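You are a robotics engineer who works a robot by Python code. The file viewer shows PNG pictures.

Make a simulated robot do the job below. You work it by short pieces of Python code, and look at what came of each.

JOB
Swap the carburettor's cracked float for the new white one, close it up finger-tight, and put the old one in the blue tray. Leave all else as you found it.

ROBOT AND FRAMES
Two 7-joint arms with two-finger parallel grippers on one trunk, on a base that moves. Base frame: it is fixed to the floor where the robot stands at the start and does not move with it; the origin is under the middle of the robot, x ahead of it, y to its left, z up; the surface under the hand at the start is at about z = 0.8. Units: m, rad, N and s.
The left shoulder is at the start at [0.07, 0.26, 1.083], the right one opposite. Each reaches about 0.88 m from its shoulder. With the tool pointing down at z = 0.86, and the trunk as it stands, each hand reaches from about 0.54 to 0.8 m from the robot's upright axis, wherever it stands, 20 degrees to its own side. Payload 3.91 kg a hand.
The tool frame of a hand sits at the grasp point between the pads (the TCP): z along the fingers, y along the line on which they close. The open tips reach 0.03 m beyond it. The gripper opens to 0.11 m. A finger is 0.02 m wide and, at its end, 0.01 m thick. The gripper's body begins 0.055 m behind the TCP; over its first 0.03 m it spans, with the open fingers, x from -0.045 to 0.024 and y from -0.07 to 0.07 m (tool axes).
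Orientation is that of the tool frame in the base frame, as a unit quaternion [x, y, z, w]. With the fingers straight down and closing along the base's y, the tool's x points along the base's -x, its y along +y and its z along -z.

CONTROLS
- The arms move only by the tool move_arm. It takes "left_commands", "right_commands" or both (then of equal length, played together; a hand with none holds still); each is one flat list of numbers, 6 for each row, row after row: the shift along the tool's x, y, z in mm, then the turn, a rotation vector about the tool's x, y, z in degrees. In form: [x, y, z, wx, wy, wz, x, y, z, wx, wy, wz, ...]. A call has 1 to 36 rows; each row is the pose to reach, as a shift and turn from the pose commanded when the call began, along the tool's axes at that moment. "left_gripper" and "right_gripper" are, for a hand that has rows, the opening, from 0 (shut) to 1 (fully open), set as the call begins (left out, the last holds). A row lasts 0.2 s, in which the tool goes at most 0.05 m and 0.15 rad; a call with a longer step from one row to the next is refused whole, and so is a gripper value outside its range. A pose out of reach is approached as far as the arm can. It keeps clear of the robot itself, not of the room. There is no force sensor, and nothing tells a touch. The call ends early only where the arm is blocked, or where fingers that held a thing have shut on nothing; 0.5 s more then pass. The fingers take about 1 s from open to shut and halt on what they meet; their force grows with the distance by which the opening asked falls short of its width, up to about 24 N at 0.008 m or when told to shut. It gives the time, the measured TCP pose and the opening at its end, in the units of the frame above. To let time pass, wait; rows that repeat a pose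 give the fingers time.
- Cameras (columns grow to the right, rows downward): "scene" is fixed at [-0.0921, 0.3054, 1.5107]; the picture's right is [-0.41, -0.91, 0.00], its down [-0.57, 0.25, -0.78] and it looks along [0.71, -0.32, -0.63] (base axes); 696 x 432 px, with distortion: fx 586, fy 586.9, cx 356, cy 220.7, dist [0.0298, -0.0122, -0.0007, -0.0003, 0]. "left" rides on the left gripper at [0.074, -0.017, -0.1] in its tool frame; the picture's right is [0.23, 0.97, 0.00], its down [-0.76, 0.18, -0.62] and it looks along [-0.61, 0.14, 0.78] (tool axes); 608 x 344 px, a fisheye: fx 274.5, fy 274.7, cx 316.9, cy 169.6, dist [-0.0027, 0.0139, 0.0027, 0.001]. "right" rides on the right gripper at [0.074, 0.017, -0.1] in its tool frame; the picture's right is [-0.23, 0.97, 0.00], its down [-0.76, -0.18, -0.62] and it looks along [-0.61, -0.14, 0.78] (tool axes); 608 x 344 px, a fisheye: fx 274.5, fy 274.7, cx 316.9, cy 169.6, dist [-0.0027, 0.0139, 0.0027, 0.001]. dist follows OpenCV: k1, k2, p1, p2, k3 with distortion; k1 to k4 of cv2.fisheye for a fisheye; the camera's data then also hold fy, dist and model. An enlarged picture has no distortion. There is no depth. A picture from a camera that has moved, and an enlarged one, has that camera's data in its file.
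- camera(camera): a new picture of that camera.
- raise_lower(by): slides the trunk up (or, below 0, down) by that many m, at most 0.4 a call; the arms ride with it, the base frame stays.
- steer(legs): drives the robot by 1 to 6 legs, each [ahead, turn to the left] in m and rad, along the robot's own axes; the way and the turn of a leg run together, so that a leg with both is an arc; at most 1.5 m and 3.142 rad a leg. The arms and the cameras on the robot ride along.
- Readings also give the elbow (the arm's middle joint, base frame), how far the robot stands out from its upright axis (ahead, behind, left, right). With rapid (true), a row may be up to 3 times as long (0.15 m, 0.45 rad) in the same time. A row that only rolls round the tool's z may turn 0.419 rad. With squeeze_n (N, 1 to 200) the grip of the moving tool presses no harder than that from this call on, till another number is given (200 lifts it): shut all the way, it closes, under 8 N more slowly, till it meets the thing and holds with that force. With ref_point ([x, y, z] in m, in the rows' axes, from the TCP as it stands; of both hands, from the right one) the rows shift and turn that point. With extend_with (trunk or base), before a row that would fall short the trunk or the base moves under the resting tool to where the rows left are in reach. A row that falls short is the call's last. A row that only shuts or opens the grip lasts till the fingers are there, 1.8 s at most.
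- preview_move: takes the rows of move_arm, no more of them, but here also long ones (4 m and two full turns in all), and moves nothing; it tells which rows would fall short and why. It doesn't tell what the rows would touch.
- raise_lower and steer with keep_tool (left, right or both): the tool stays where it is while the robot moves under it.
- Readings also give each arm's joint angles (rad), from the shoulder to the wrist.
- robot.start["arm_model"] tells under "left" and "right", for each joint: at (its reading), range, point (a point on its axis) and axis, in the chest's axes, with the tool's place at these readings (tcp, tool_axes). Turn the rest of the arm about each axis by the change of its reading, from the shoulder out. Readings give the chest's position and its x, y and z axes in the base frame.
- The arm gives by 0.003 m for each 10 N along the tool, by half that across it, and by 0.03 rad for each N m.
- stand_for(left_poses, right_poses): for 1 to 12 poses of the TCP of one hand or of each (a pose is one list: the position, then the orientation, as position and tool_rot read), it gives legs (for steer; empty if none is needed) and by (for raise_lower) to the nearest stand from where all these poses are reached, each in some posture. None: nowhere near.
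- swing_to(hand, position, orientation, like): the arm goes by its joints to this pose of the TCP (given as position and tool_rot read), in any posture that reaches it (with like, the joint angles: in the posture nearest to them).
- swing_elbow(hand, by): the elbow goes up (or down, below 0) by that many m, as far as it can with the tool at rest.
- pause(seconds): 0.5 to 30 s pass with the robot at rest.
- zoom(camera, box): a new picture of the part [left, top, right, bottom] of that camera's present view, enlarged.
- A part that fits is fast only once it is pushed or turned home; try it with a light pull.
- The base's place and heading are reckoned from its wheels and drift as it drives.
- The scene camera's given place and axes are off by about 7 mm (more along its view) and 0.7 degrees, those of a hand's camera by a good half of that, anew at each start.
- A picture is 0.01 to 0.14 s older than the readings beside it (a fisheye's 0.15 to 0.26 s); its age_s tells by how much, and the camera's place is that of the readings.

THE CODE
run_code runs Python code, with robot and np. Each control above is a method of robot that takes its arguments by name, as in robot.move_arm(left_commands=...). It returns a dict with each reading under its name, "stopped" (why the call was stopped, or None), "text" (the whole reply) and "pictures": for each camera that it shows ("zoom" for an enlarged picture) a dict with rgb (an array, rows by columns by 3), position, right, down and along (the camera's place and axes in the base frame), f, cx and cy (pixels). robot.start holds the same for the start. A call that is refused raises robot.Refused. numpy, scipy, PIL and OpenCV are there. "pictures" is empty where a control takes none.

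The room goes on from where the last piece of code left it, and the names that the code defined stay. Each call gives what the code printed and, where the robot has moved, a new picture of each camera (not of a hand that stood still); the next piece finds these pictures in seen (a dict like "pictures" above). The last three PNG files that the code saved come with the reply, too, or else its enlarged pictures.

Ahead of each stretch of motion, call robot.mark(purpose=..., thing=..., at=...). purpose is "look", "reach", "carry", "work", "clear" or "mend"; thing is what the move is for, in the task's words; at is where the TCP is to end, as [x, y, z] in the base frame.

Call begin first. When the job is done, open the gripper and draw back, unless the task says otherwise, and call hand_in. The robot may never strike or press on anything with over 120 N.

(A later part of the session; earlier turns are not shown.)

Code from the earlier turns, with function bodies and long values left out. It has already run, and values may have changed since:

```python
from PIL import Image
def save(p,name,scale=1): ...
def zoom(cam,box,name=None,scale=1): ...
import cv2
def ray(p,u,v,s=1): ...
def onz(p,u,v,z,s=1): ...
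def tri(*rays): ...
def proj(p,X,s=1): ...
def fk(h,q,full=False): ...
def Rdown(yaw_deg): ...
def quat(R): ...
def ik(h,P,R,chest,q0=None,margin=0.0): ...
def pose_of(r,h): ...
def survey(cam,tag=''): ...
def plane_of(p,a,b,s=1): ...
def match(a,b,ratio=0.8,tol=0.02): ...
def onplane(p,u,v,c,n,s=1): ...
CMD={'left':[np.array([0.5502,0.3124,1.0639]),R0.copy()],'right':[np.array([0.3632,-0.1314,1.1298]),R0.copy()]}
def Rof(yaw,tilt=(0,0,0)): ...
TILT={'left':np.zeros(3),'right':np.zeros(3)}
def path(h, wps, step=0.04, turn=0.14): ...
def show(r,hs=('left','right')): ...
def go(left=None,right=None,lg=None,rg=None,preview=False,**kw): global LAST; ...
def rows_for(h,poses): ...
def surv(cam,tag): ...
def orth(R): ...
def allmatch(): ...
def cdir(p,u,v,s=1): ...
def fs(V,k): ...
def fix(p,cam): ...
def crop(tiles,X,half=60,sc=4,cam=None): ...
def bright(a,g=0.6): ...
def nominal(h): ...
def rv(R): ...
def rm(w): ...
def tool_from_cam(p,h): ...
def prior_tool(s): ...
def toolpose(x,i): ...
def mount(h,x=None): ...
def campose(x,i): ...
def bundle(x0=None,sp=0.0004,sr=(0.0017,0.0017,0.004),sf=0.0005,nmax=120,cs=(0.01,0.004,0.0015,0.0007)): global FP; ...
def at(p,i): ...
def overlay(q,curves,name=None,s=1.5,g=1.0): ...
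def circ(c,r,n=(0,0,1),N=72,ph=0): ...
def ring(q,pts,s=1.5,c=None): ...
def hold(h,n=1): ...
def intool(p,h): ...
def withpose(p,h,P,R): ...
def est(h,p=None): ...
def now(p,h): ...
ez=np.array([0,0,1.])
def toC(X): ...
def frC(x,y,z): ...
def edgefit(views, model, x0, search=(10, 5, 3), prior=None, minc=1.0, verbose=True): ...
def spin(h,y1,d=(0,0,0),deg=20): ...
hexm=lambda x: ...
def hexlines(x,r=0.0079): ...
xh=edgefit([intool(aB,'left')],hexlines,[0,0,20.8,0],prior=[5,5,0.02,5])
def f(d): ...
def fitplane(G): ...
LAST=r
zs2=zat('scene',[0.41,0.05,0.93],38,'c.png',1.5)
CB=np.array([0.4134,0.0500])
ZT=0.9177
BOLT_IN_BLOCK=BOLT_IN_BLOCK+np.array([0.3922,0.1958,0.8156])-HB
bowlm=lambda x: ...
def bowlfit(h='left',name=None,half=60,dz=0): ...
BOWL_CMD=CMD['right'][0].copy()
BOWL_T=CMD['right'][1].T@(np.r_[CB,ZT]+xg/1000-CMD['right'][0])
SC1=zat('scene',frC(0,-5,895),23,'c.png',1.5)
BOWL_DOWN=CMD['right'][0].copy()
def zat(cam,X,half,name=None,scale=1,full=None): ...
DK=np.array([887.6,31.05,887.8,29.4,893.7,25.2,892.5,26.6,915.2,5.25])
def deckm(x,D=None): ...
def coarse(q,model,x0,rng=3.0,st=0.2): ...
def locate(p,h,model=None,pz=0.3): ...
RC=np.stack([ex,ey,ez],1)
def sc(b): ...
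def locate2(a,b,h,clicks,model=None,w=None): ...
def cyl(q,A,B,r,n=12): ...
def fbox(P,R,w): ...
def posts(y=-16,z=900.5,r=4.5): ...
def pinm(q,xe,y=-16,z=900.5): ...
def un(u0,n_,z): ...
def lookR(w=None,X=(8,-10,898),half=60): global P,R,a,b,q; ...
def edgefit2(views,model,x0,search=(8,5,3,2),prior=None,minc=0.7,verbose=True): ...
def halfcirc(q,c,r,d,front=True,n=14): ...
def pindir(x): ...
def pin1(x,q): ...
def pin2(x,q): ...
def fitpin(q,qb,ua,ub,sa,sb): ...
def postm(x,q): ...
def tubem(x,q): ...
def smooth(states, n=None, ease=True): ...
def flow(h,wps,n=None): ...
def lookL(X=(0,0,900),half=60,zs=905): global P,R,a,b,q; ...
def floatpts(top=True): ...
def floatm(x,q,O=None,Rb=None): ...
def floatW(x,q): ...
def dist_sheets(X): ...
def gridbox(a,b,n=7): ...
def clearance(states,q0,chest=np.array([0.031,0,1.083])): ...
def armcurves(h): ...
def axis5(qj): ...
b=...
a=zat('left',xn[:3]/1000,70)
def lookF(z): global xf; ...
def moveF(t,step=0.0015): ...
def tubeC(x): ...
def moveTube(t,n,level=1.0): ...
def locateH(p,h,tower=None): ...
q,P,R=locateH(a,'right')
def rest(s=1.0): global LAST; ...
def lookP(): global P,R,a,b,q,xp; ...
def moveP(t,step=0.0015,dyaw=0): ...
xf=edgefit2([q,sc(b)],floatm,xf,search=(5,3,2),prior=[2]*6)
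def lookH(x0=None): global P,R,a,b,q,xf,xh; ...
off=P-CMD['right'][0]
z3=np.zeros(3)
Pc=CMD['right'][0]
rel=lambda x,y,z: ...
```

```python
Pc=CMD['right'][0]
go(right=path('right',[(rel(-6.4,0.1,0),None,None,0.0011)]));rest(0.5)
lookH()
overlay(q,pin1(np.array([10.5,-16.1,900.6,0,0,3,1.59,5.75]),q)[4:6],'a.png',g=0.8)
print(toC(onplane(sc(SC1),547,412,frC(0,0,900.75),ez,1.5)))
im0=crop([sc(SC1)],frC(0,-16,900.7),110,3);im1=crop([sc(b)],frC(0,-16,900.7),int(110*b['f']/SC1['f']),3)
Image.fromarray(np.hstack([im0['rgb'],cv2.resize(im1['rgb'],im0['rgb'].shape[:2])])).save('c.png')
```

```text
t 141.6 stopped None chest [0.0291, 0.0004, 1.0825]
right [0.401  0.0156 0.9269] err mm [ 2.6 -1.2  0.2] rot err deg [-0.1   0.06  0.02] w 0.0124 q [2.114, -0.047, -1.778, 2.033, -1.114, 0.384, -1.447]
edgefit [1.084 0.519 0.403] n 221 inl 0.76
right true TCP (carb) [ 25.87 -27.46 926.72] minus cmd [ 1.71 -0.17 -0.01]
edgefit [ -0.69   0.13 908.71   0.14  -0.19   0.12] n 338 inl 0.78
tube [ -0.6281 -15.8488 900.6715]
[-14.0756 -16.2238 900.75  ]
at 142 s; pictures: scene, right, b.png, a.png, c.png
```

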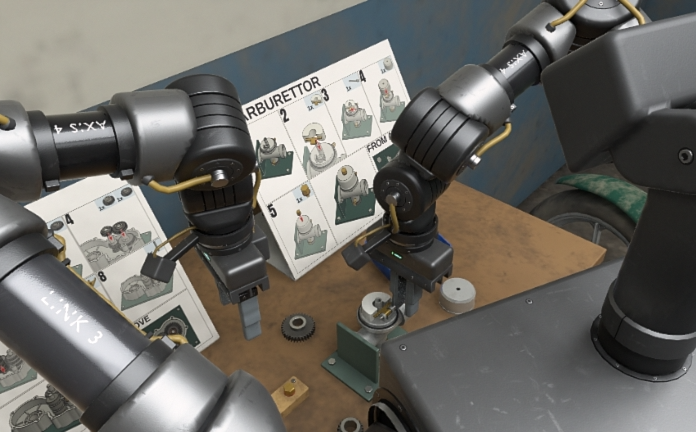

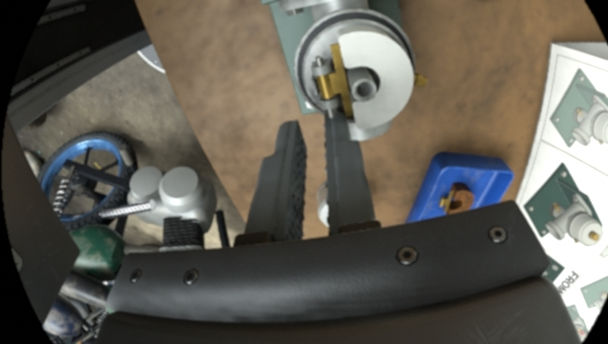

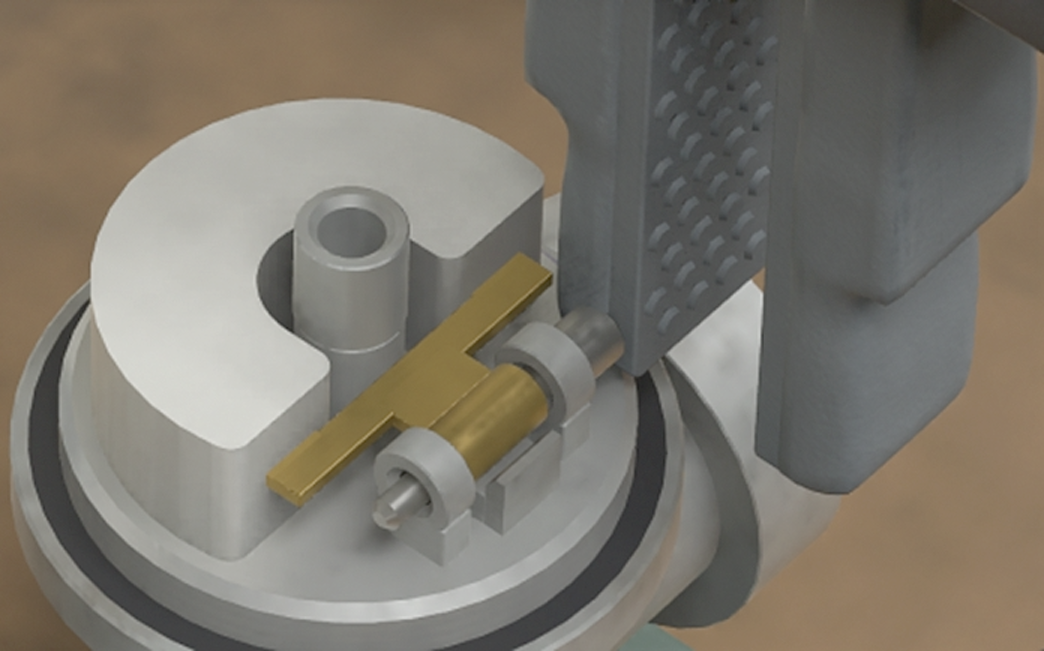

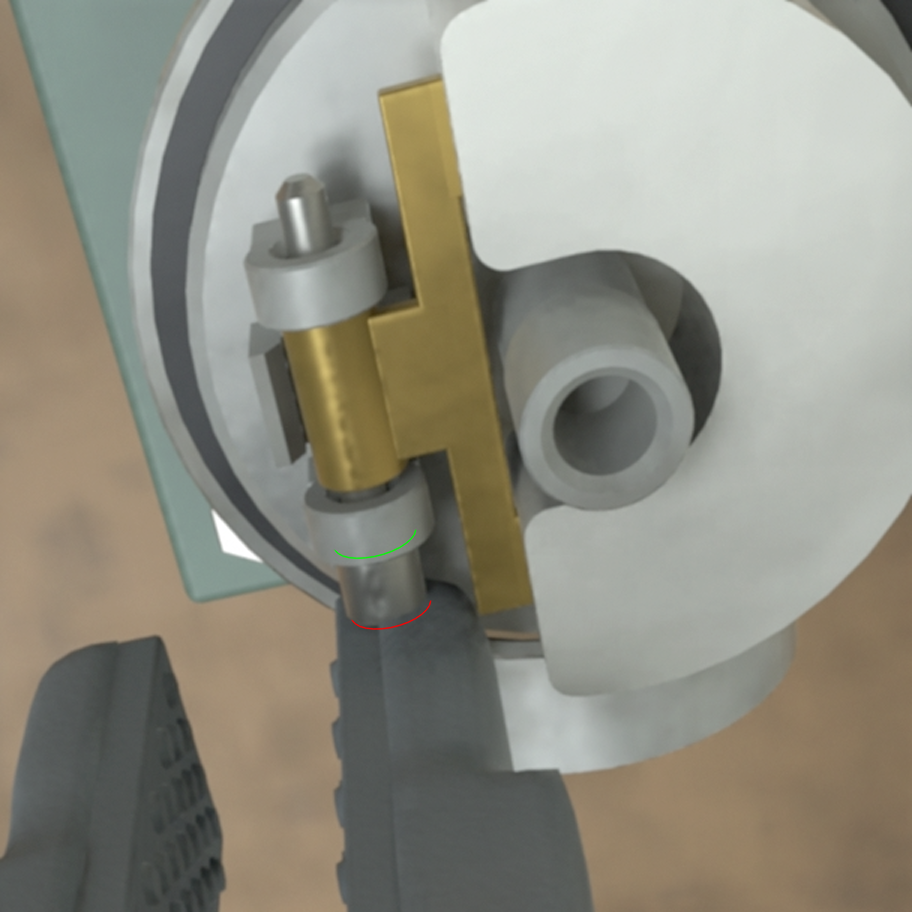

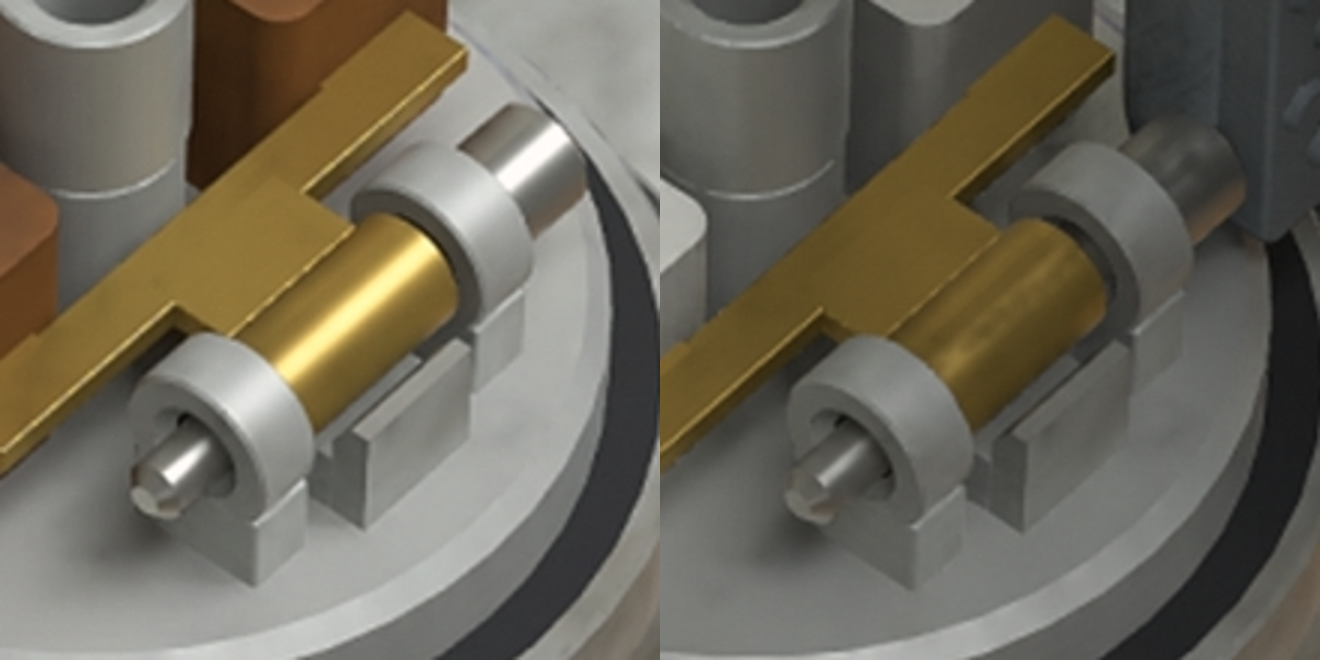

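```python
Pc=CMD['right'][0]
robot.mark(purpose='clear',thing="float's hinge pin",at=rel(25,0,6).tolist())
go(right=path('right',[(rel(3,0,0),),(rel(12,0,1),),(rel(25,0,6),)]))
lookH([10.6,-16.2,900.5,0,0]);PINHOME=b
robot.mark(purpose='reach',thing='float bowl',at=BOWL_DOWN.tolist())
go(right=flow('right',[([0.437,-0.07,0.925],),(BOWL_DOWN+[0,0,0.06],-65.5),(BOWL_DOWN+[0,0,0.035],)],8),rg=0.075,squeeze_n=200)
a=zat('right',[0.455,-0.115,0.825],70,'c.png',1.5)
xb=edgefit([withpose(a,'right',*CMD['right'])],bowlm,[42,-165,-88],search=(16,8,4,2))
```

```text
t 143.3 stopped None chest [0.029, 0.0002, 1.0825]
right [ 0.4106 -0.0051  0.9327] err mm [ 2.   0.9 -0. ] rot err deg [-0.1   0.06  0.18] w 0.0124 q [2.124, 0.014, -1.787, 2.056, -1.122, 0.394, -1.489]
edgefit [ 1.148 -0.3   -0.589] n 188 inl 0.74
right true TCP (carb) [ 48.38 -27.44 933.88] minus cmd [-0.79 -0.15  1.15]
edgefit [ -0.59   0.19 908.6    0.1   -0.27   0.08] n 337 inl 0.72
tube [ -0.5242 -15.7994 900.5686]
edgefit [ 11.49 -16.14 900.04  -2.73   8.61   3.     1.59   5.75] n 126 inl 0.64
t 145.3 stopped None chest [0.0291, 0.0002, 1.0827]
right [ 0.4558 -0.1134  0.8708] err mm [ 0.8  1.6 -1.7] rot err deg [-0.03  0.16 -0.  ] w 0.0754 q [2.009, 0.271, -1.969, 2.131, -1.119, 0.22, -1.745]
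edgefit [  42.521 -165.491  -88.557] n 366 inl 0.89
at 145 s; pictures: scene, right, a.png, b.png, c.png
```

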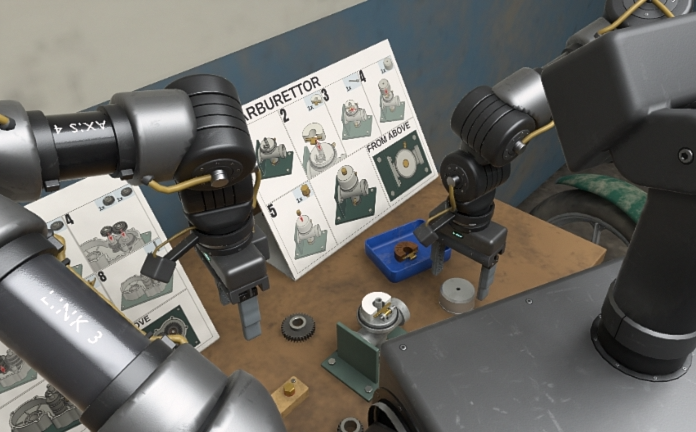

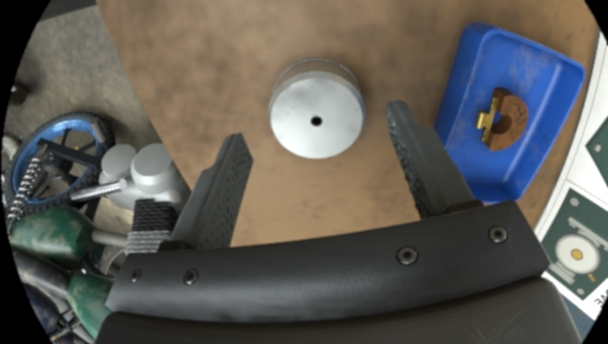

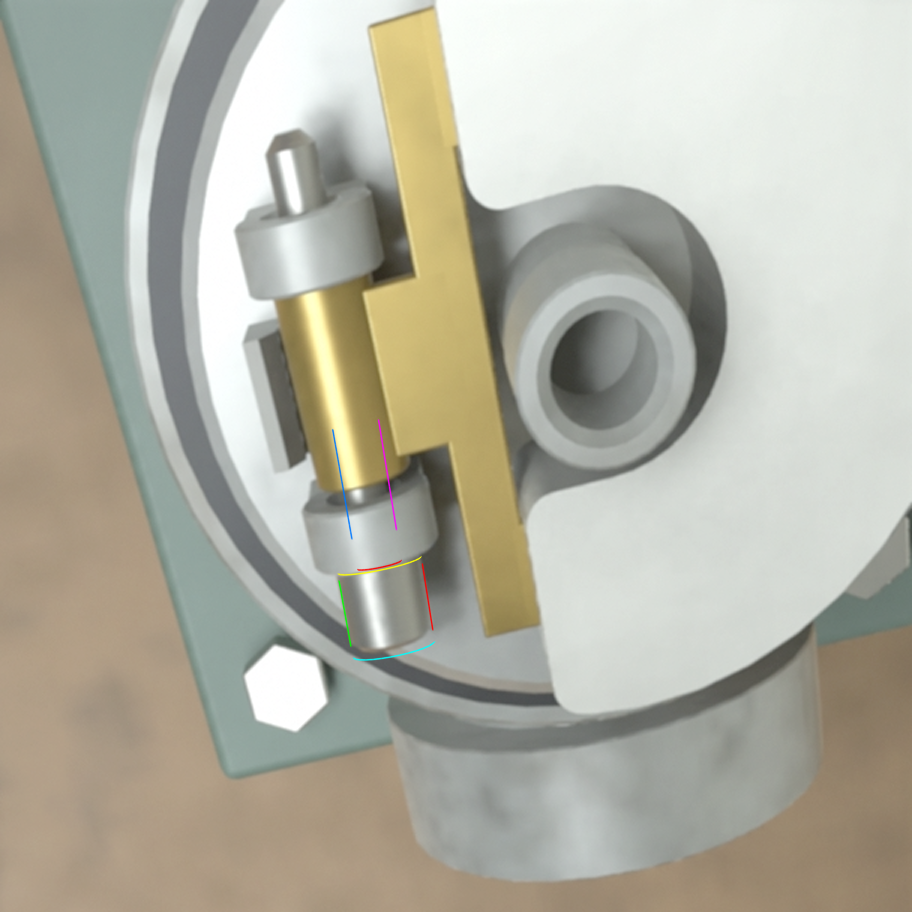

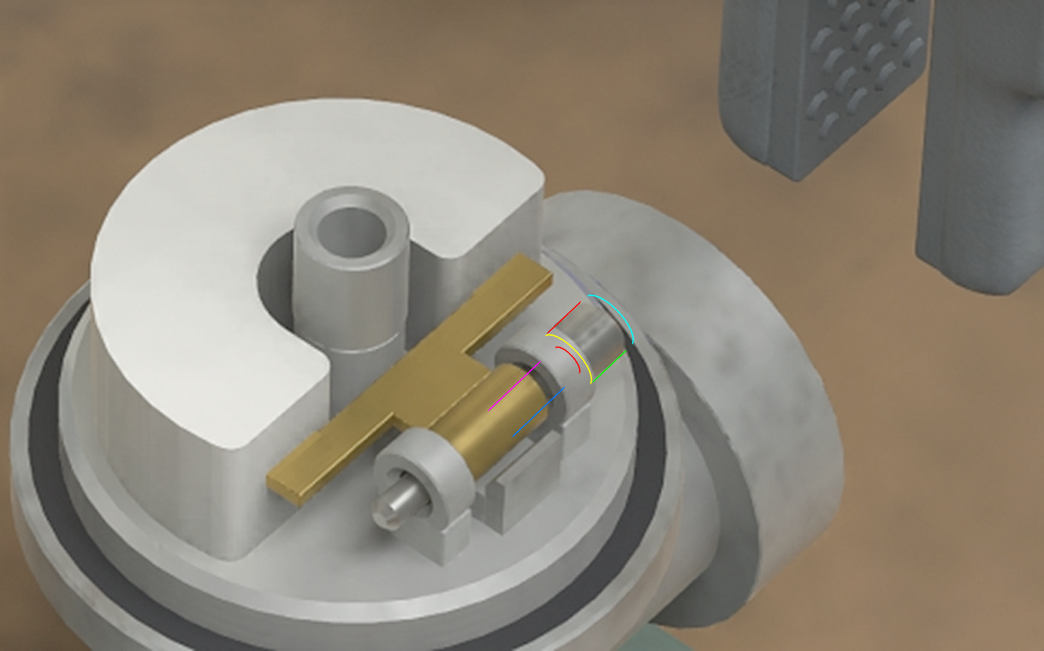

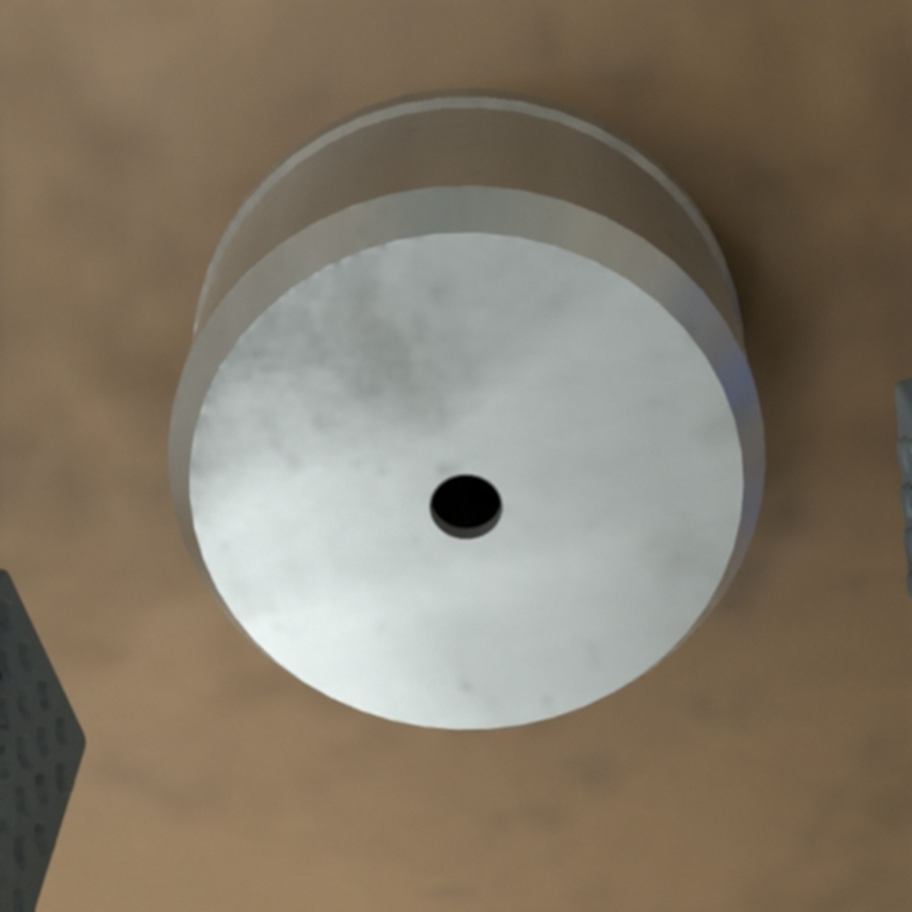

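```python
Pg=np.r_[CB,ZT]+xb/1000+[0,0,0.0083]
robot.mark(purpose='reach',thing='float bowl',at=Pg.tolist())
go(right=path('right',[(Pg+[0,0,0.008],None,None,0.014),(Pg,None,None,0.004)]))
go(right=hold('right'),rg=0.0,squeeze_n=16)
if 0.055<LAST['right_gripper_width']<0.059:
    robot.mark(purpose='carry',thing='float bowl back onto the carburettor',at=BOWL_CMD.tolist())
    go(right=flow('right',[(Pg+[0,0.002,0.06],),([0.446,-0.08,0.95],),([0.425,0.005,0.972],),(BOWL_CMD+[0,0,0.036],)],12));rest(0.6)
def bowlm6(x,q=None):
    Rb=RC@rm(np.radians([x[3],x[4],0]));c=frC(*x[:3]);n=Rb[:,2]
    return [circ(c,0.02597,n,160),circ(c-n*0.004,0.02847,n,160)]
def lookB(z):
    global a,b,q,P,R,xw
    a=zat('right',frC(-8,0,905),85);b=zat('scene',frC(0,0,915),32);qb=sc(b)
    t=np.radians(np.linspace(110,250,120))
    rings=lambda x:[np.array([frC(DK[k+1]*np.cos(s),DK[k+1]*np.sin(s),DK[k]) for s in t])+x[:3]/1000 for k in (0,2)]
    q,P,R=locate(a,'right',rings,pz=0.15)
    x0=np.r_[toC(P+R@BOWL_T),0,0]
    xw=edgefit2([q,qb],bowlm6,x0,search=(12,8,4,2),prior=[2]*5)
    overlay(q,bowlm6(xw)+rings(np.zeros(3)),'a.png',g=0.8);overlay(qb,bowlm6(xw),'b.png',g=0.8)
lookB(954)
```

```text
t 146.5 stopped None chest [0.0292, 0.0003, 1.0827]
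right [ 0.457 -0.116  0.837] err mm [ 1.1 -0.5 -0.4] rot err deg [-0.03  0.16 -0.  ] w 0.0754 q [1.934, 0.262, -2.004, 2.114, -1.108, 0.136, -1.763]
t 147.7 stopped None chest [0.0291, 0.0003, 1.0827]
right [ 0.4573 -0.1158  0.8375] err mm [ 1.4 -0.3  0.1] rot err deg [-0.03  0.16 -0.  ] w 0.0572 q [1.934, 0.262, -2.004, 2.112, -1.108, 0.14, -1.765]
t 150.6 stopped None chest [0.0291, 0.0004, 1.0832]
right [0.4135 0.049  0.9613] err mm [ 1.1 -1.2 -0.2] rot err deg [-0.03  0.16 -0.  ] w 0.0572 q [2.173, -0.11, -1.752, 1.871, -1.138, 0.499, -1.534]
edgefit [ 0.535  0.224 -0.032] n 224 inl 0.67
right true TCP (carb) [  0.22  -1.08 961.92] minus cmd [ 0.81 -0.25  0.42]
edgefit [ -1.3   -0.94 953.21   0.    -0.24] n 430 inl 0.73
at 151 s; pictures: scene, right, a.png, b.png
```

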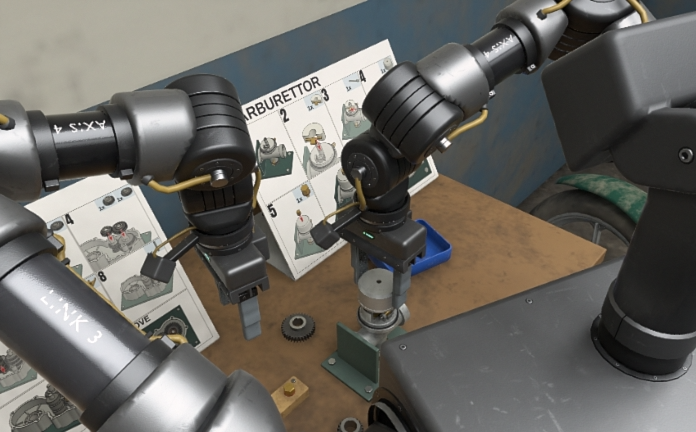

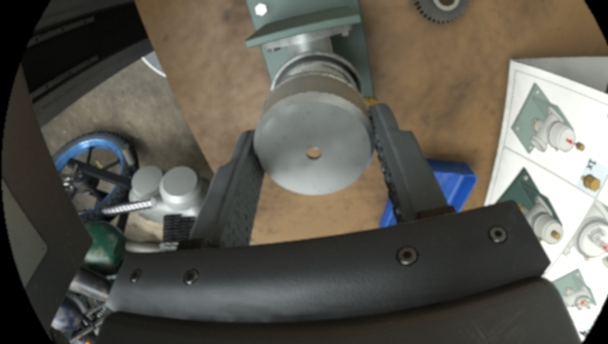

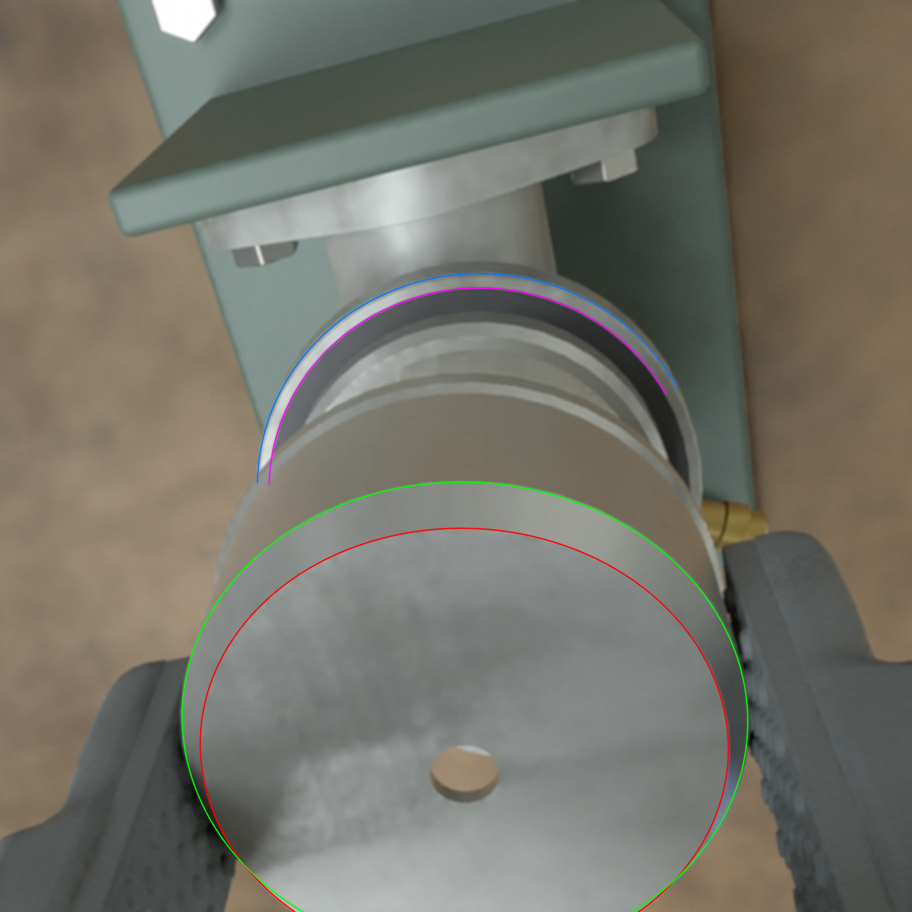

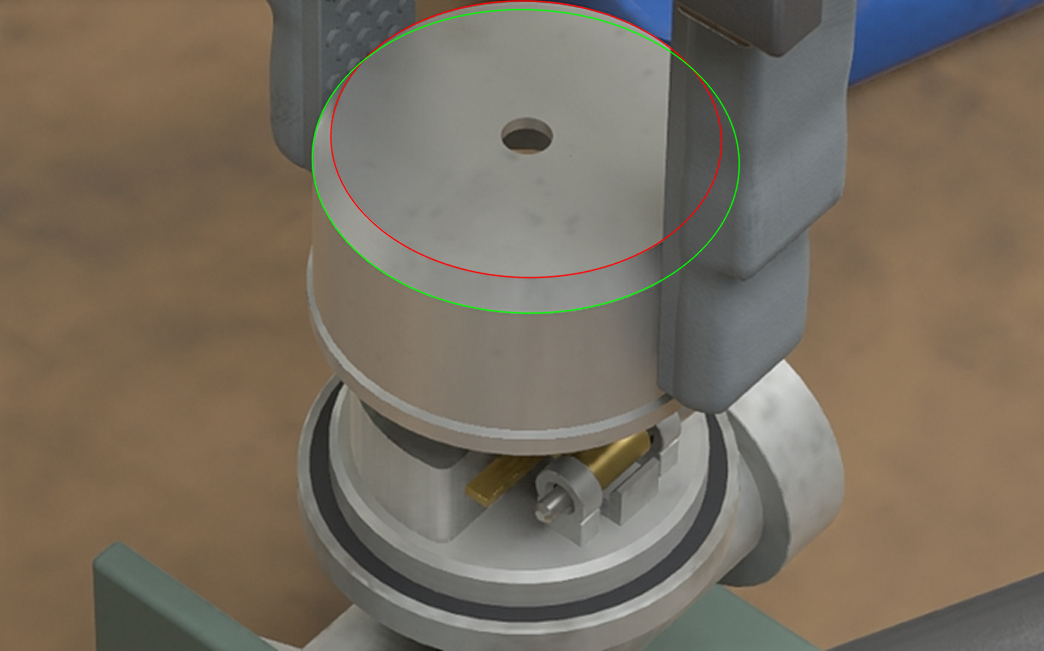

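```python
BOWL_T=R.T@(frC(*xw[:3])-P)
Pc=CMD['right'][0];d=np.array([0,0,926])-xw[:3]
go(right=path('right',[(rel(d[0],d[1],-9),None,None,0.005),(rel(*d),None,None,0.004)]));rest(0.6)
def lookB2(z):
    global a,b,q,P,R,xw
    a=zat('right',frC(-8,0,900),95);b=zat('scene',frC(0,0,903),30);qb=sc(b)
    t=np.radians(np.linspace(125,235,120))
    rings=lambda x:[np.array([frC(DK[k+1]*np.cos(s),DK[k+1]*np.sin(s),DK[k]) for s in t])+x[:3]/1000 for k in (0,2)]
    Pe,R=est('right',a);Pe=CMD['right'][0]+OFFR;q=withpose(a,'right',Pe,R)
    x=edgefit([q],rings,[0,0,0],search=(4,3,2),prior=[1,1,0.1]);P=Pe-x/1000;q=withpose(a,'right',P,R)
    xw=edgefit2([q,qb],bowlm6,np.r_[toC(P+R@BOWL_T),0,0],search=(10,6,4,2),prior=[2]*5)
    overlay(q,bowlm6(xw)+rings(np.zeros(3)),'a.png',g=0.8);overlay(qb,[],'b.png',g=0.8)
OFFR=P-Pc
lookB2(926)
```

```text
t 152.8 stopped None chest [0.0292, 0.0005, 1.0832]
right [0.416  0.0482 0.9332] err mm [ 2.2 -1.2 -1.1] rot err deg [-0.03  0.16 -0.  ] w 0.0572 q [2.121, -0.122, -1.784, 1.883, -1.124, 0.436, -1.525]
edgefit [-0.191 -0.073 -0.011] n 240 inl 0.68
edgefit [ -0.21   0.3  926.46   0.09   0.12] n 482 inl 0.85
at 153 s; pictures: scene, right, a.png, b.png
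```

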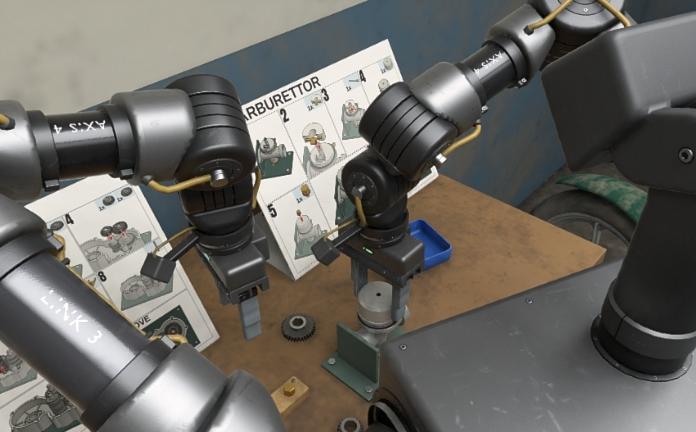

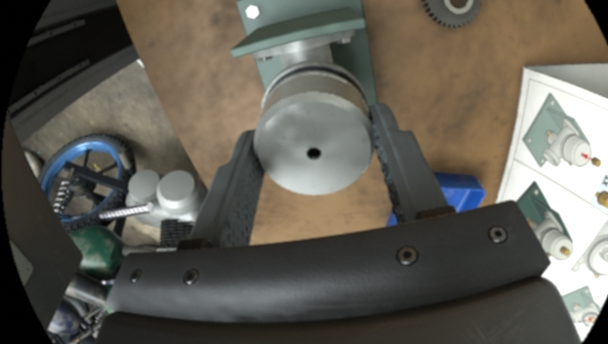

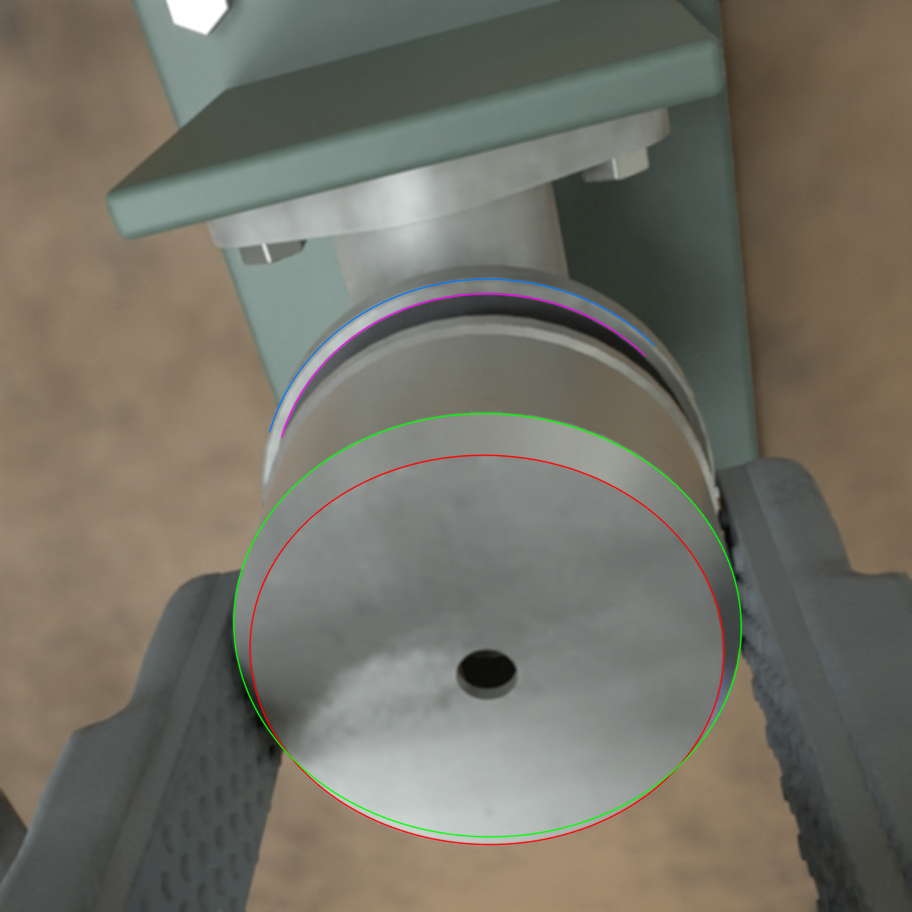

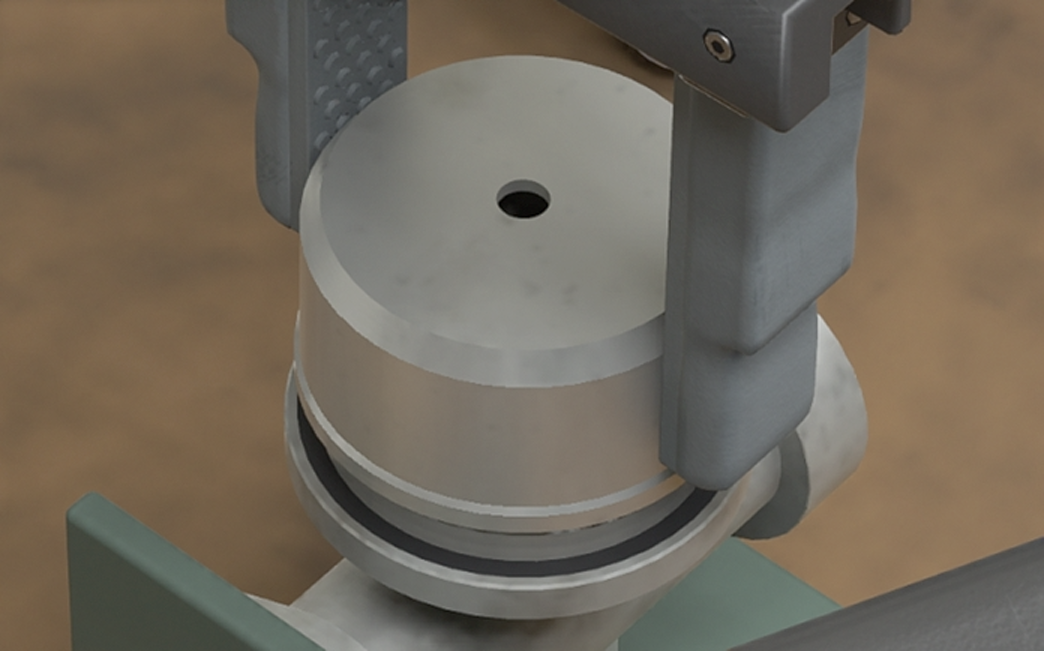

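```python
Pc=CMD['right'][0];d=np.array([0,0,917.0])-xw[:3]
go(right=path('right',[(rel(d[0],d[1],-1.5),),(rel(*d),None,None,0.0016)]));rest(0.5)
b=zat('scene',frC(0,0,903),30,'b.png',1.5);a=zat('right',frC(-8,0,900),95,'a.png',1.5)
print('now');edgefit([sc(b)],bowlm,[0,0,0],prior=[.05,.05,5]);print('as found');edgefit([sc(zs2)],bowlm,[0,0,0],prior=[.05,.05,5]);
```

```text
t 154.9 stopped None chest [0.0288, 0.0003, 1.0832]
right [0.4143 0.0491 0.9264] err mm [0.7 0.  1.6] rot err deg [-0.03  0.16 -0.  ] w 0.0572 q [2.105, -0.126, -1.794, 1.888, -1.121, 0.415, -1.52]
now
edgefit [-0.013  0.143  0.096] n 263 inl 0.86
as found
edgefit [-2.055  1.128  2.178] n 332 inl 0.85
at 155 s; pictures: scene, right, b.png, a.png
```

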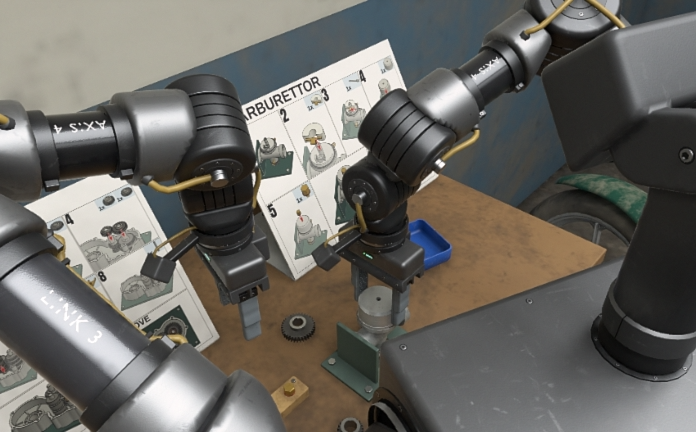

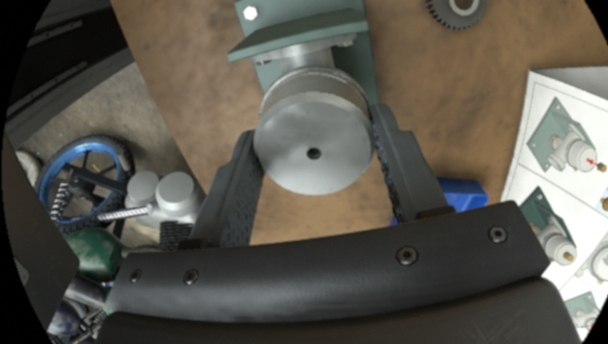

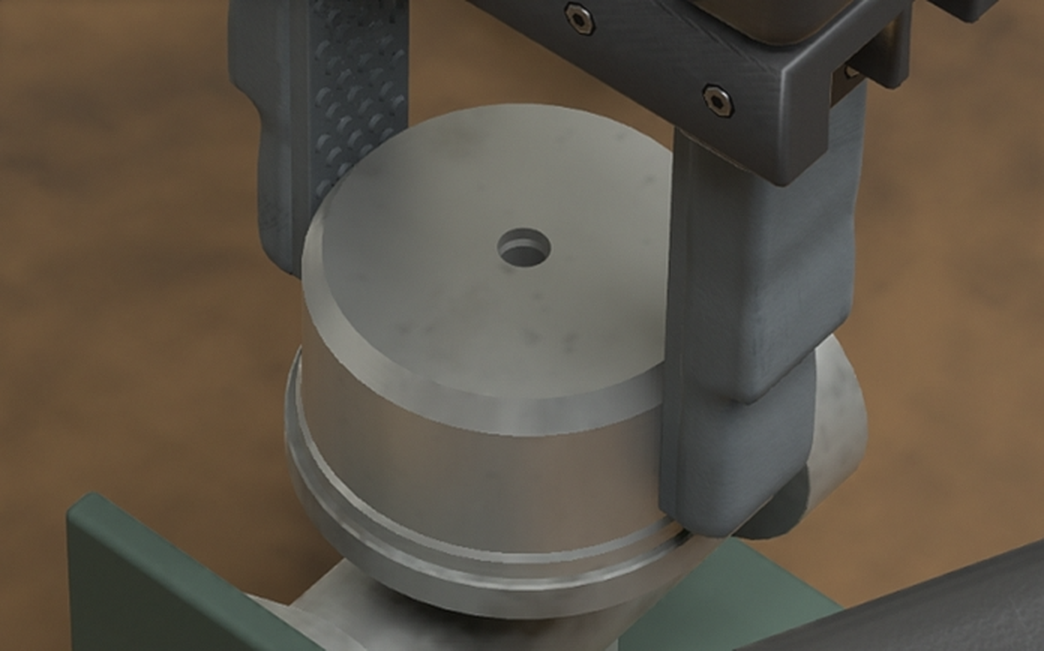

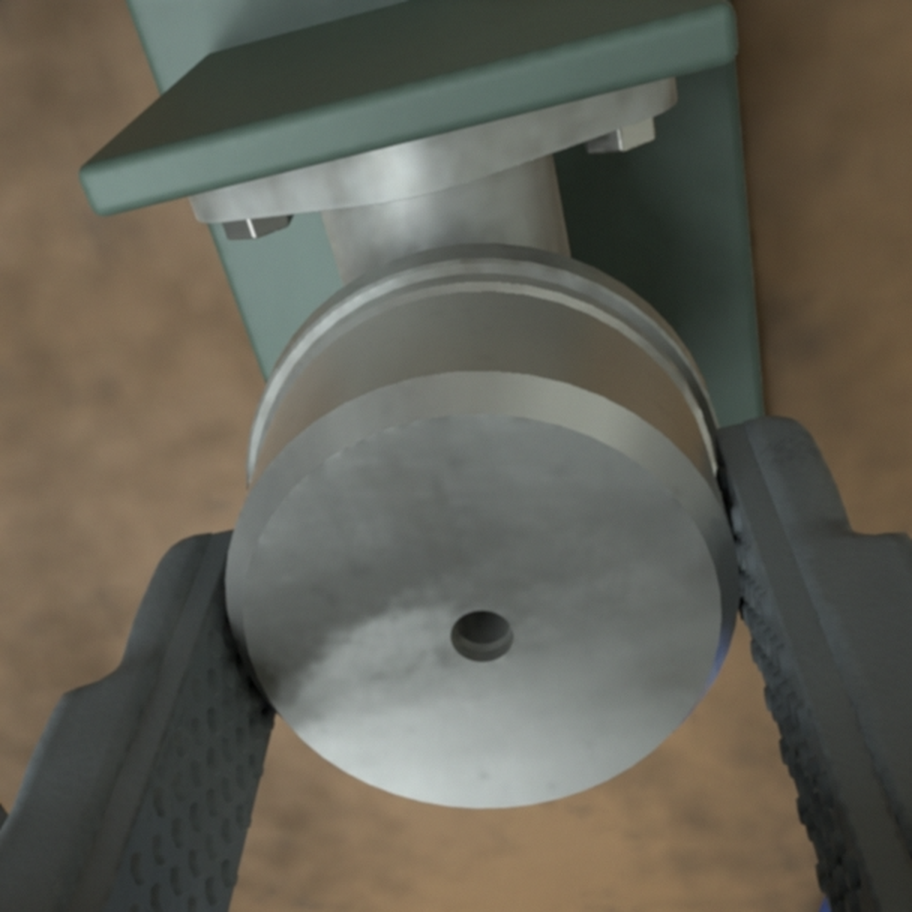

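```python
robot.mark(purpose='clear',thing='float bowl',at=[0.42,-0.17,1.04])
go(right=hold('right'),rg=0.075,squeeze_n=200)
Pb=BOLT_IN_BLOCK+[0,0,0.0208];print(Pb)
Rr=flow('right',[(CMD['right'][0]+ez*0.045,),([0.417,-0.05,1.01],-45),([0.42,-0.17,1.04],-15)],12)
Ll=hold('left',5)+flow('left',[([0.40,0.215,0.93],-70),(Pb+[-0.0005,0.0005,0.025],-65.7)],8)
go(left=Ll,right=Rr,preview=True)
robot.mark(purpose='reach',thing='bowl bolt in the wooden block',at=Pb.tolist())
go(left=Ll,right=Rr,lg=0.026);rest(0.5)
a=zat('left',BOLT_IN_BLOCK,45);qa=withpose(a,'left',*CMD['left'])
hexW=lambda x:hexlines(np.r_[BOLT_IN_BLOCK*1000+x[:3],x[3]])
x=edgefit([qa],hexW,coarse(qa,hexW,[0,0,0,54.3]),search=(6,4,2),prior=[3,3,0.02,3]);overlay(qa,hexW(x),'a.png',g=0.8)
b=zat('scene',frC(0,0,903),30,'b.png',1.5);edgefit([sc(b)],bowlm,[0,0,0],prior=[1,1,.001]);
```

```text
t 156.2 stopped None chest [0.029, 0.0004, 1.0831]
right [0.4151 0.0494 0.9245] err mm [ 1.5  0.3 -0.3] rot err deg [-0.03  0.16 -0.  ] w 0.0752 q [2.103, -0.127, -1.794, 1.888, -1.119, 0.414, -1.52]
[0.3923 0.196  0.8475]
13 rows: every row is in reach
t 159.3 stopped None chest [0.0303, 0.0001, 1.0818]
left [0.3916 0.197  0.8723] err mm [-0.2  0.5 -0.2] rot err deg [-0.26  0.44  0.04] w 0.0263 q [2.061, 0.487, -2.004, 2.464, -1.114, 0.134, 2.337]
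right [ 0.4215 -0.171   1.0401] err mm [ 1.5 -1.   0.1] rot err deg [ 0.13  0.1  -0.06] w 0.0752 q [2.4, 0.48, -1.836, 2.21, -1.218, 0.665, -2.695]
edgefit [ 0.619  1.983  0.001 54.546] n 64 inl 0.83
edgefit [0.037 0.053 0.   ] n 352 inl 0.77
at 160 s; pictures: scene, right, left, a.png, b.png
```

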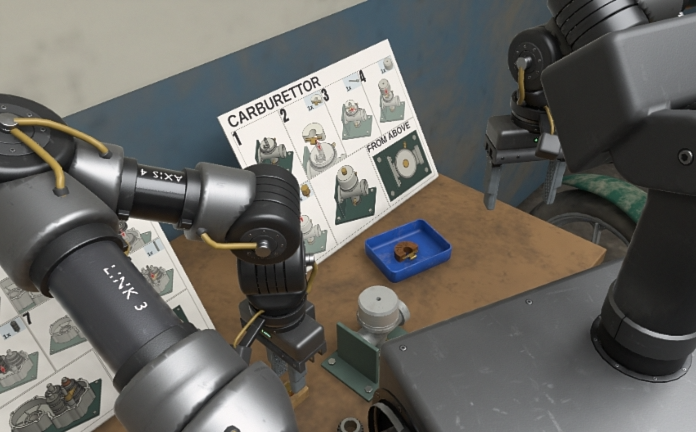

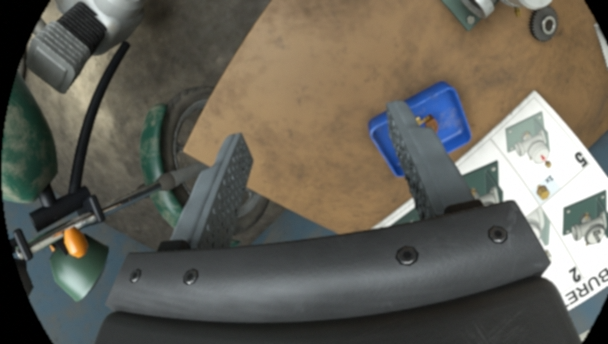

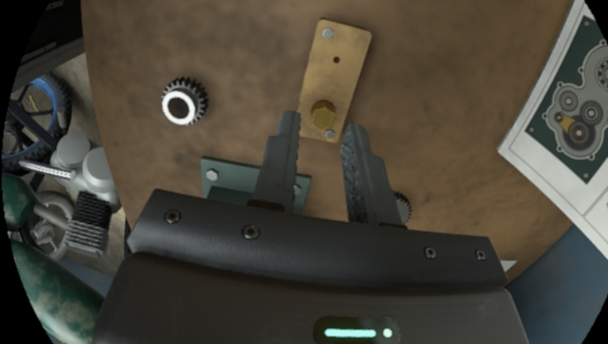

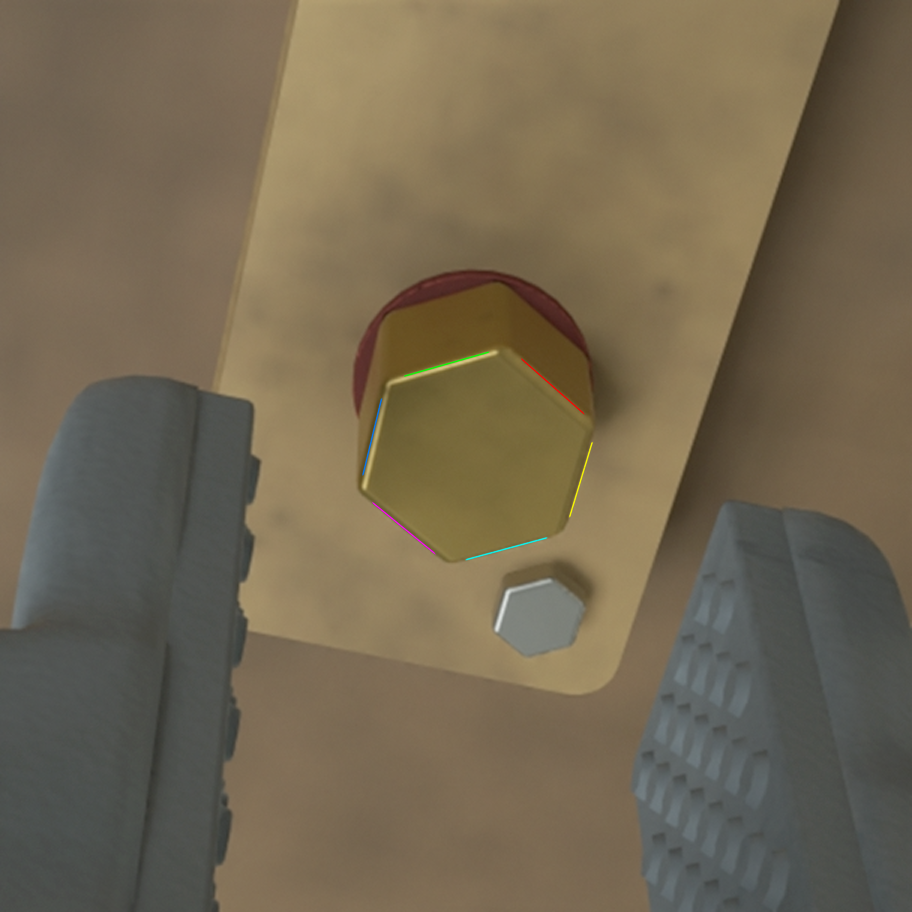

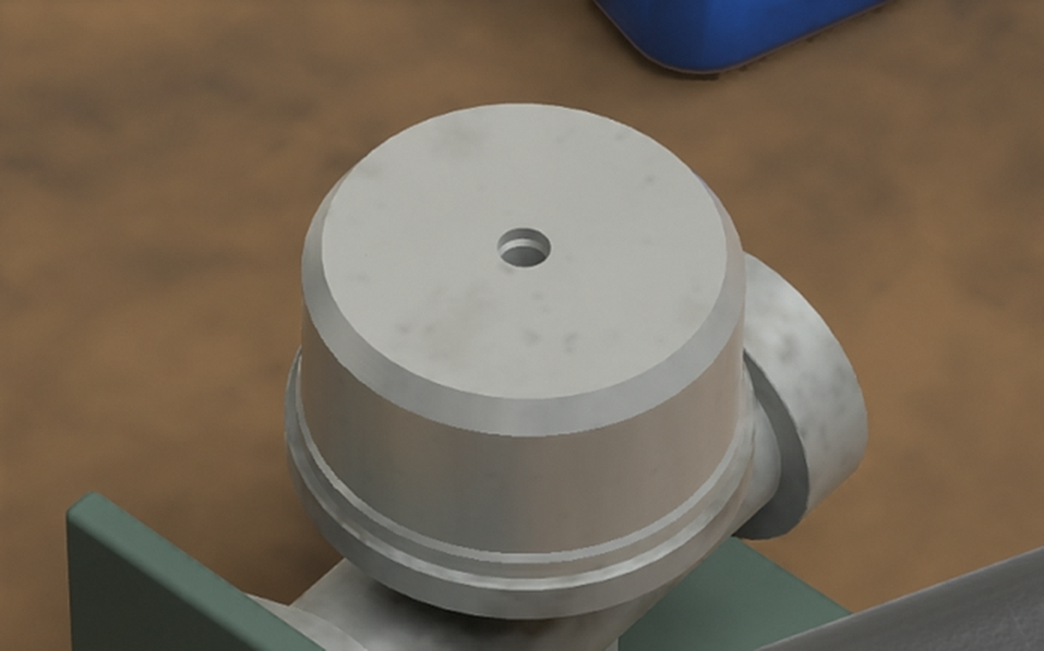

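```python
Pg=Pb+np.r_[x[:2],0]/1000
robot.mark(purpose='reach',thing='bowl bolt in the wooden block',at=Pg.tolist())
go(left=path('left',[(Pg+[0,0,0.008],None,None,0.009),(Pg,None,None,0.004)]));rest(0.5)
a=zat('left',BOLT_IN_BLOCK,45);qa=intool(a,'left')
xh_=edgefit([qa],hexlines,coarse(qa,hexlines,[0,0,20.8,0]),search=(6,4,2),prior=[5,5,0.02,5]);overlay(qa,hexlines(xh_),'a.png',g=0.8)
b=zat('scene',BOLT_IN_BLOCK,22,'b.png',1.5)
```

```text
t 161.0 stopped None chest [0.0303, -0.0001, 1.0818]
left [0.3929 0.1981 0.8452] err mm [-0.1  0.1 -2.3] rot err deg [-0.26  0.44  0.04] w 0.0264 q [1.99, 0.48, -2.03, 2.45, -1.121, 0.052, 2.32]
edgefit [-0.633 -0.184 20.801 -0.232] n 49 inl 0.76
at 161 s; pictures: scene, left, a.png, b.png
```

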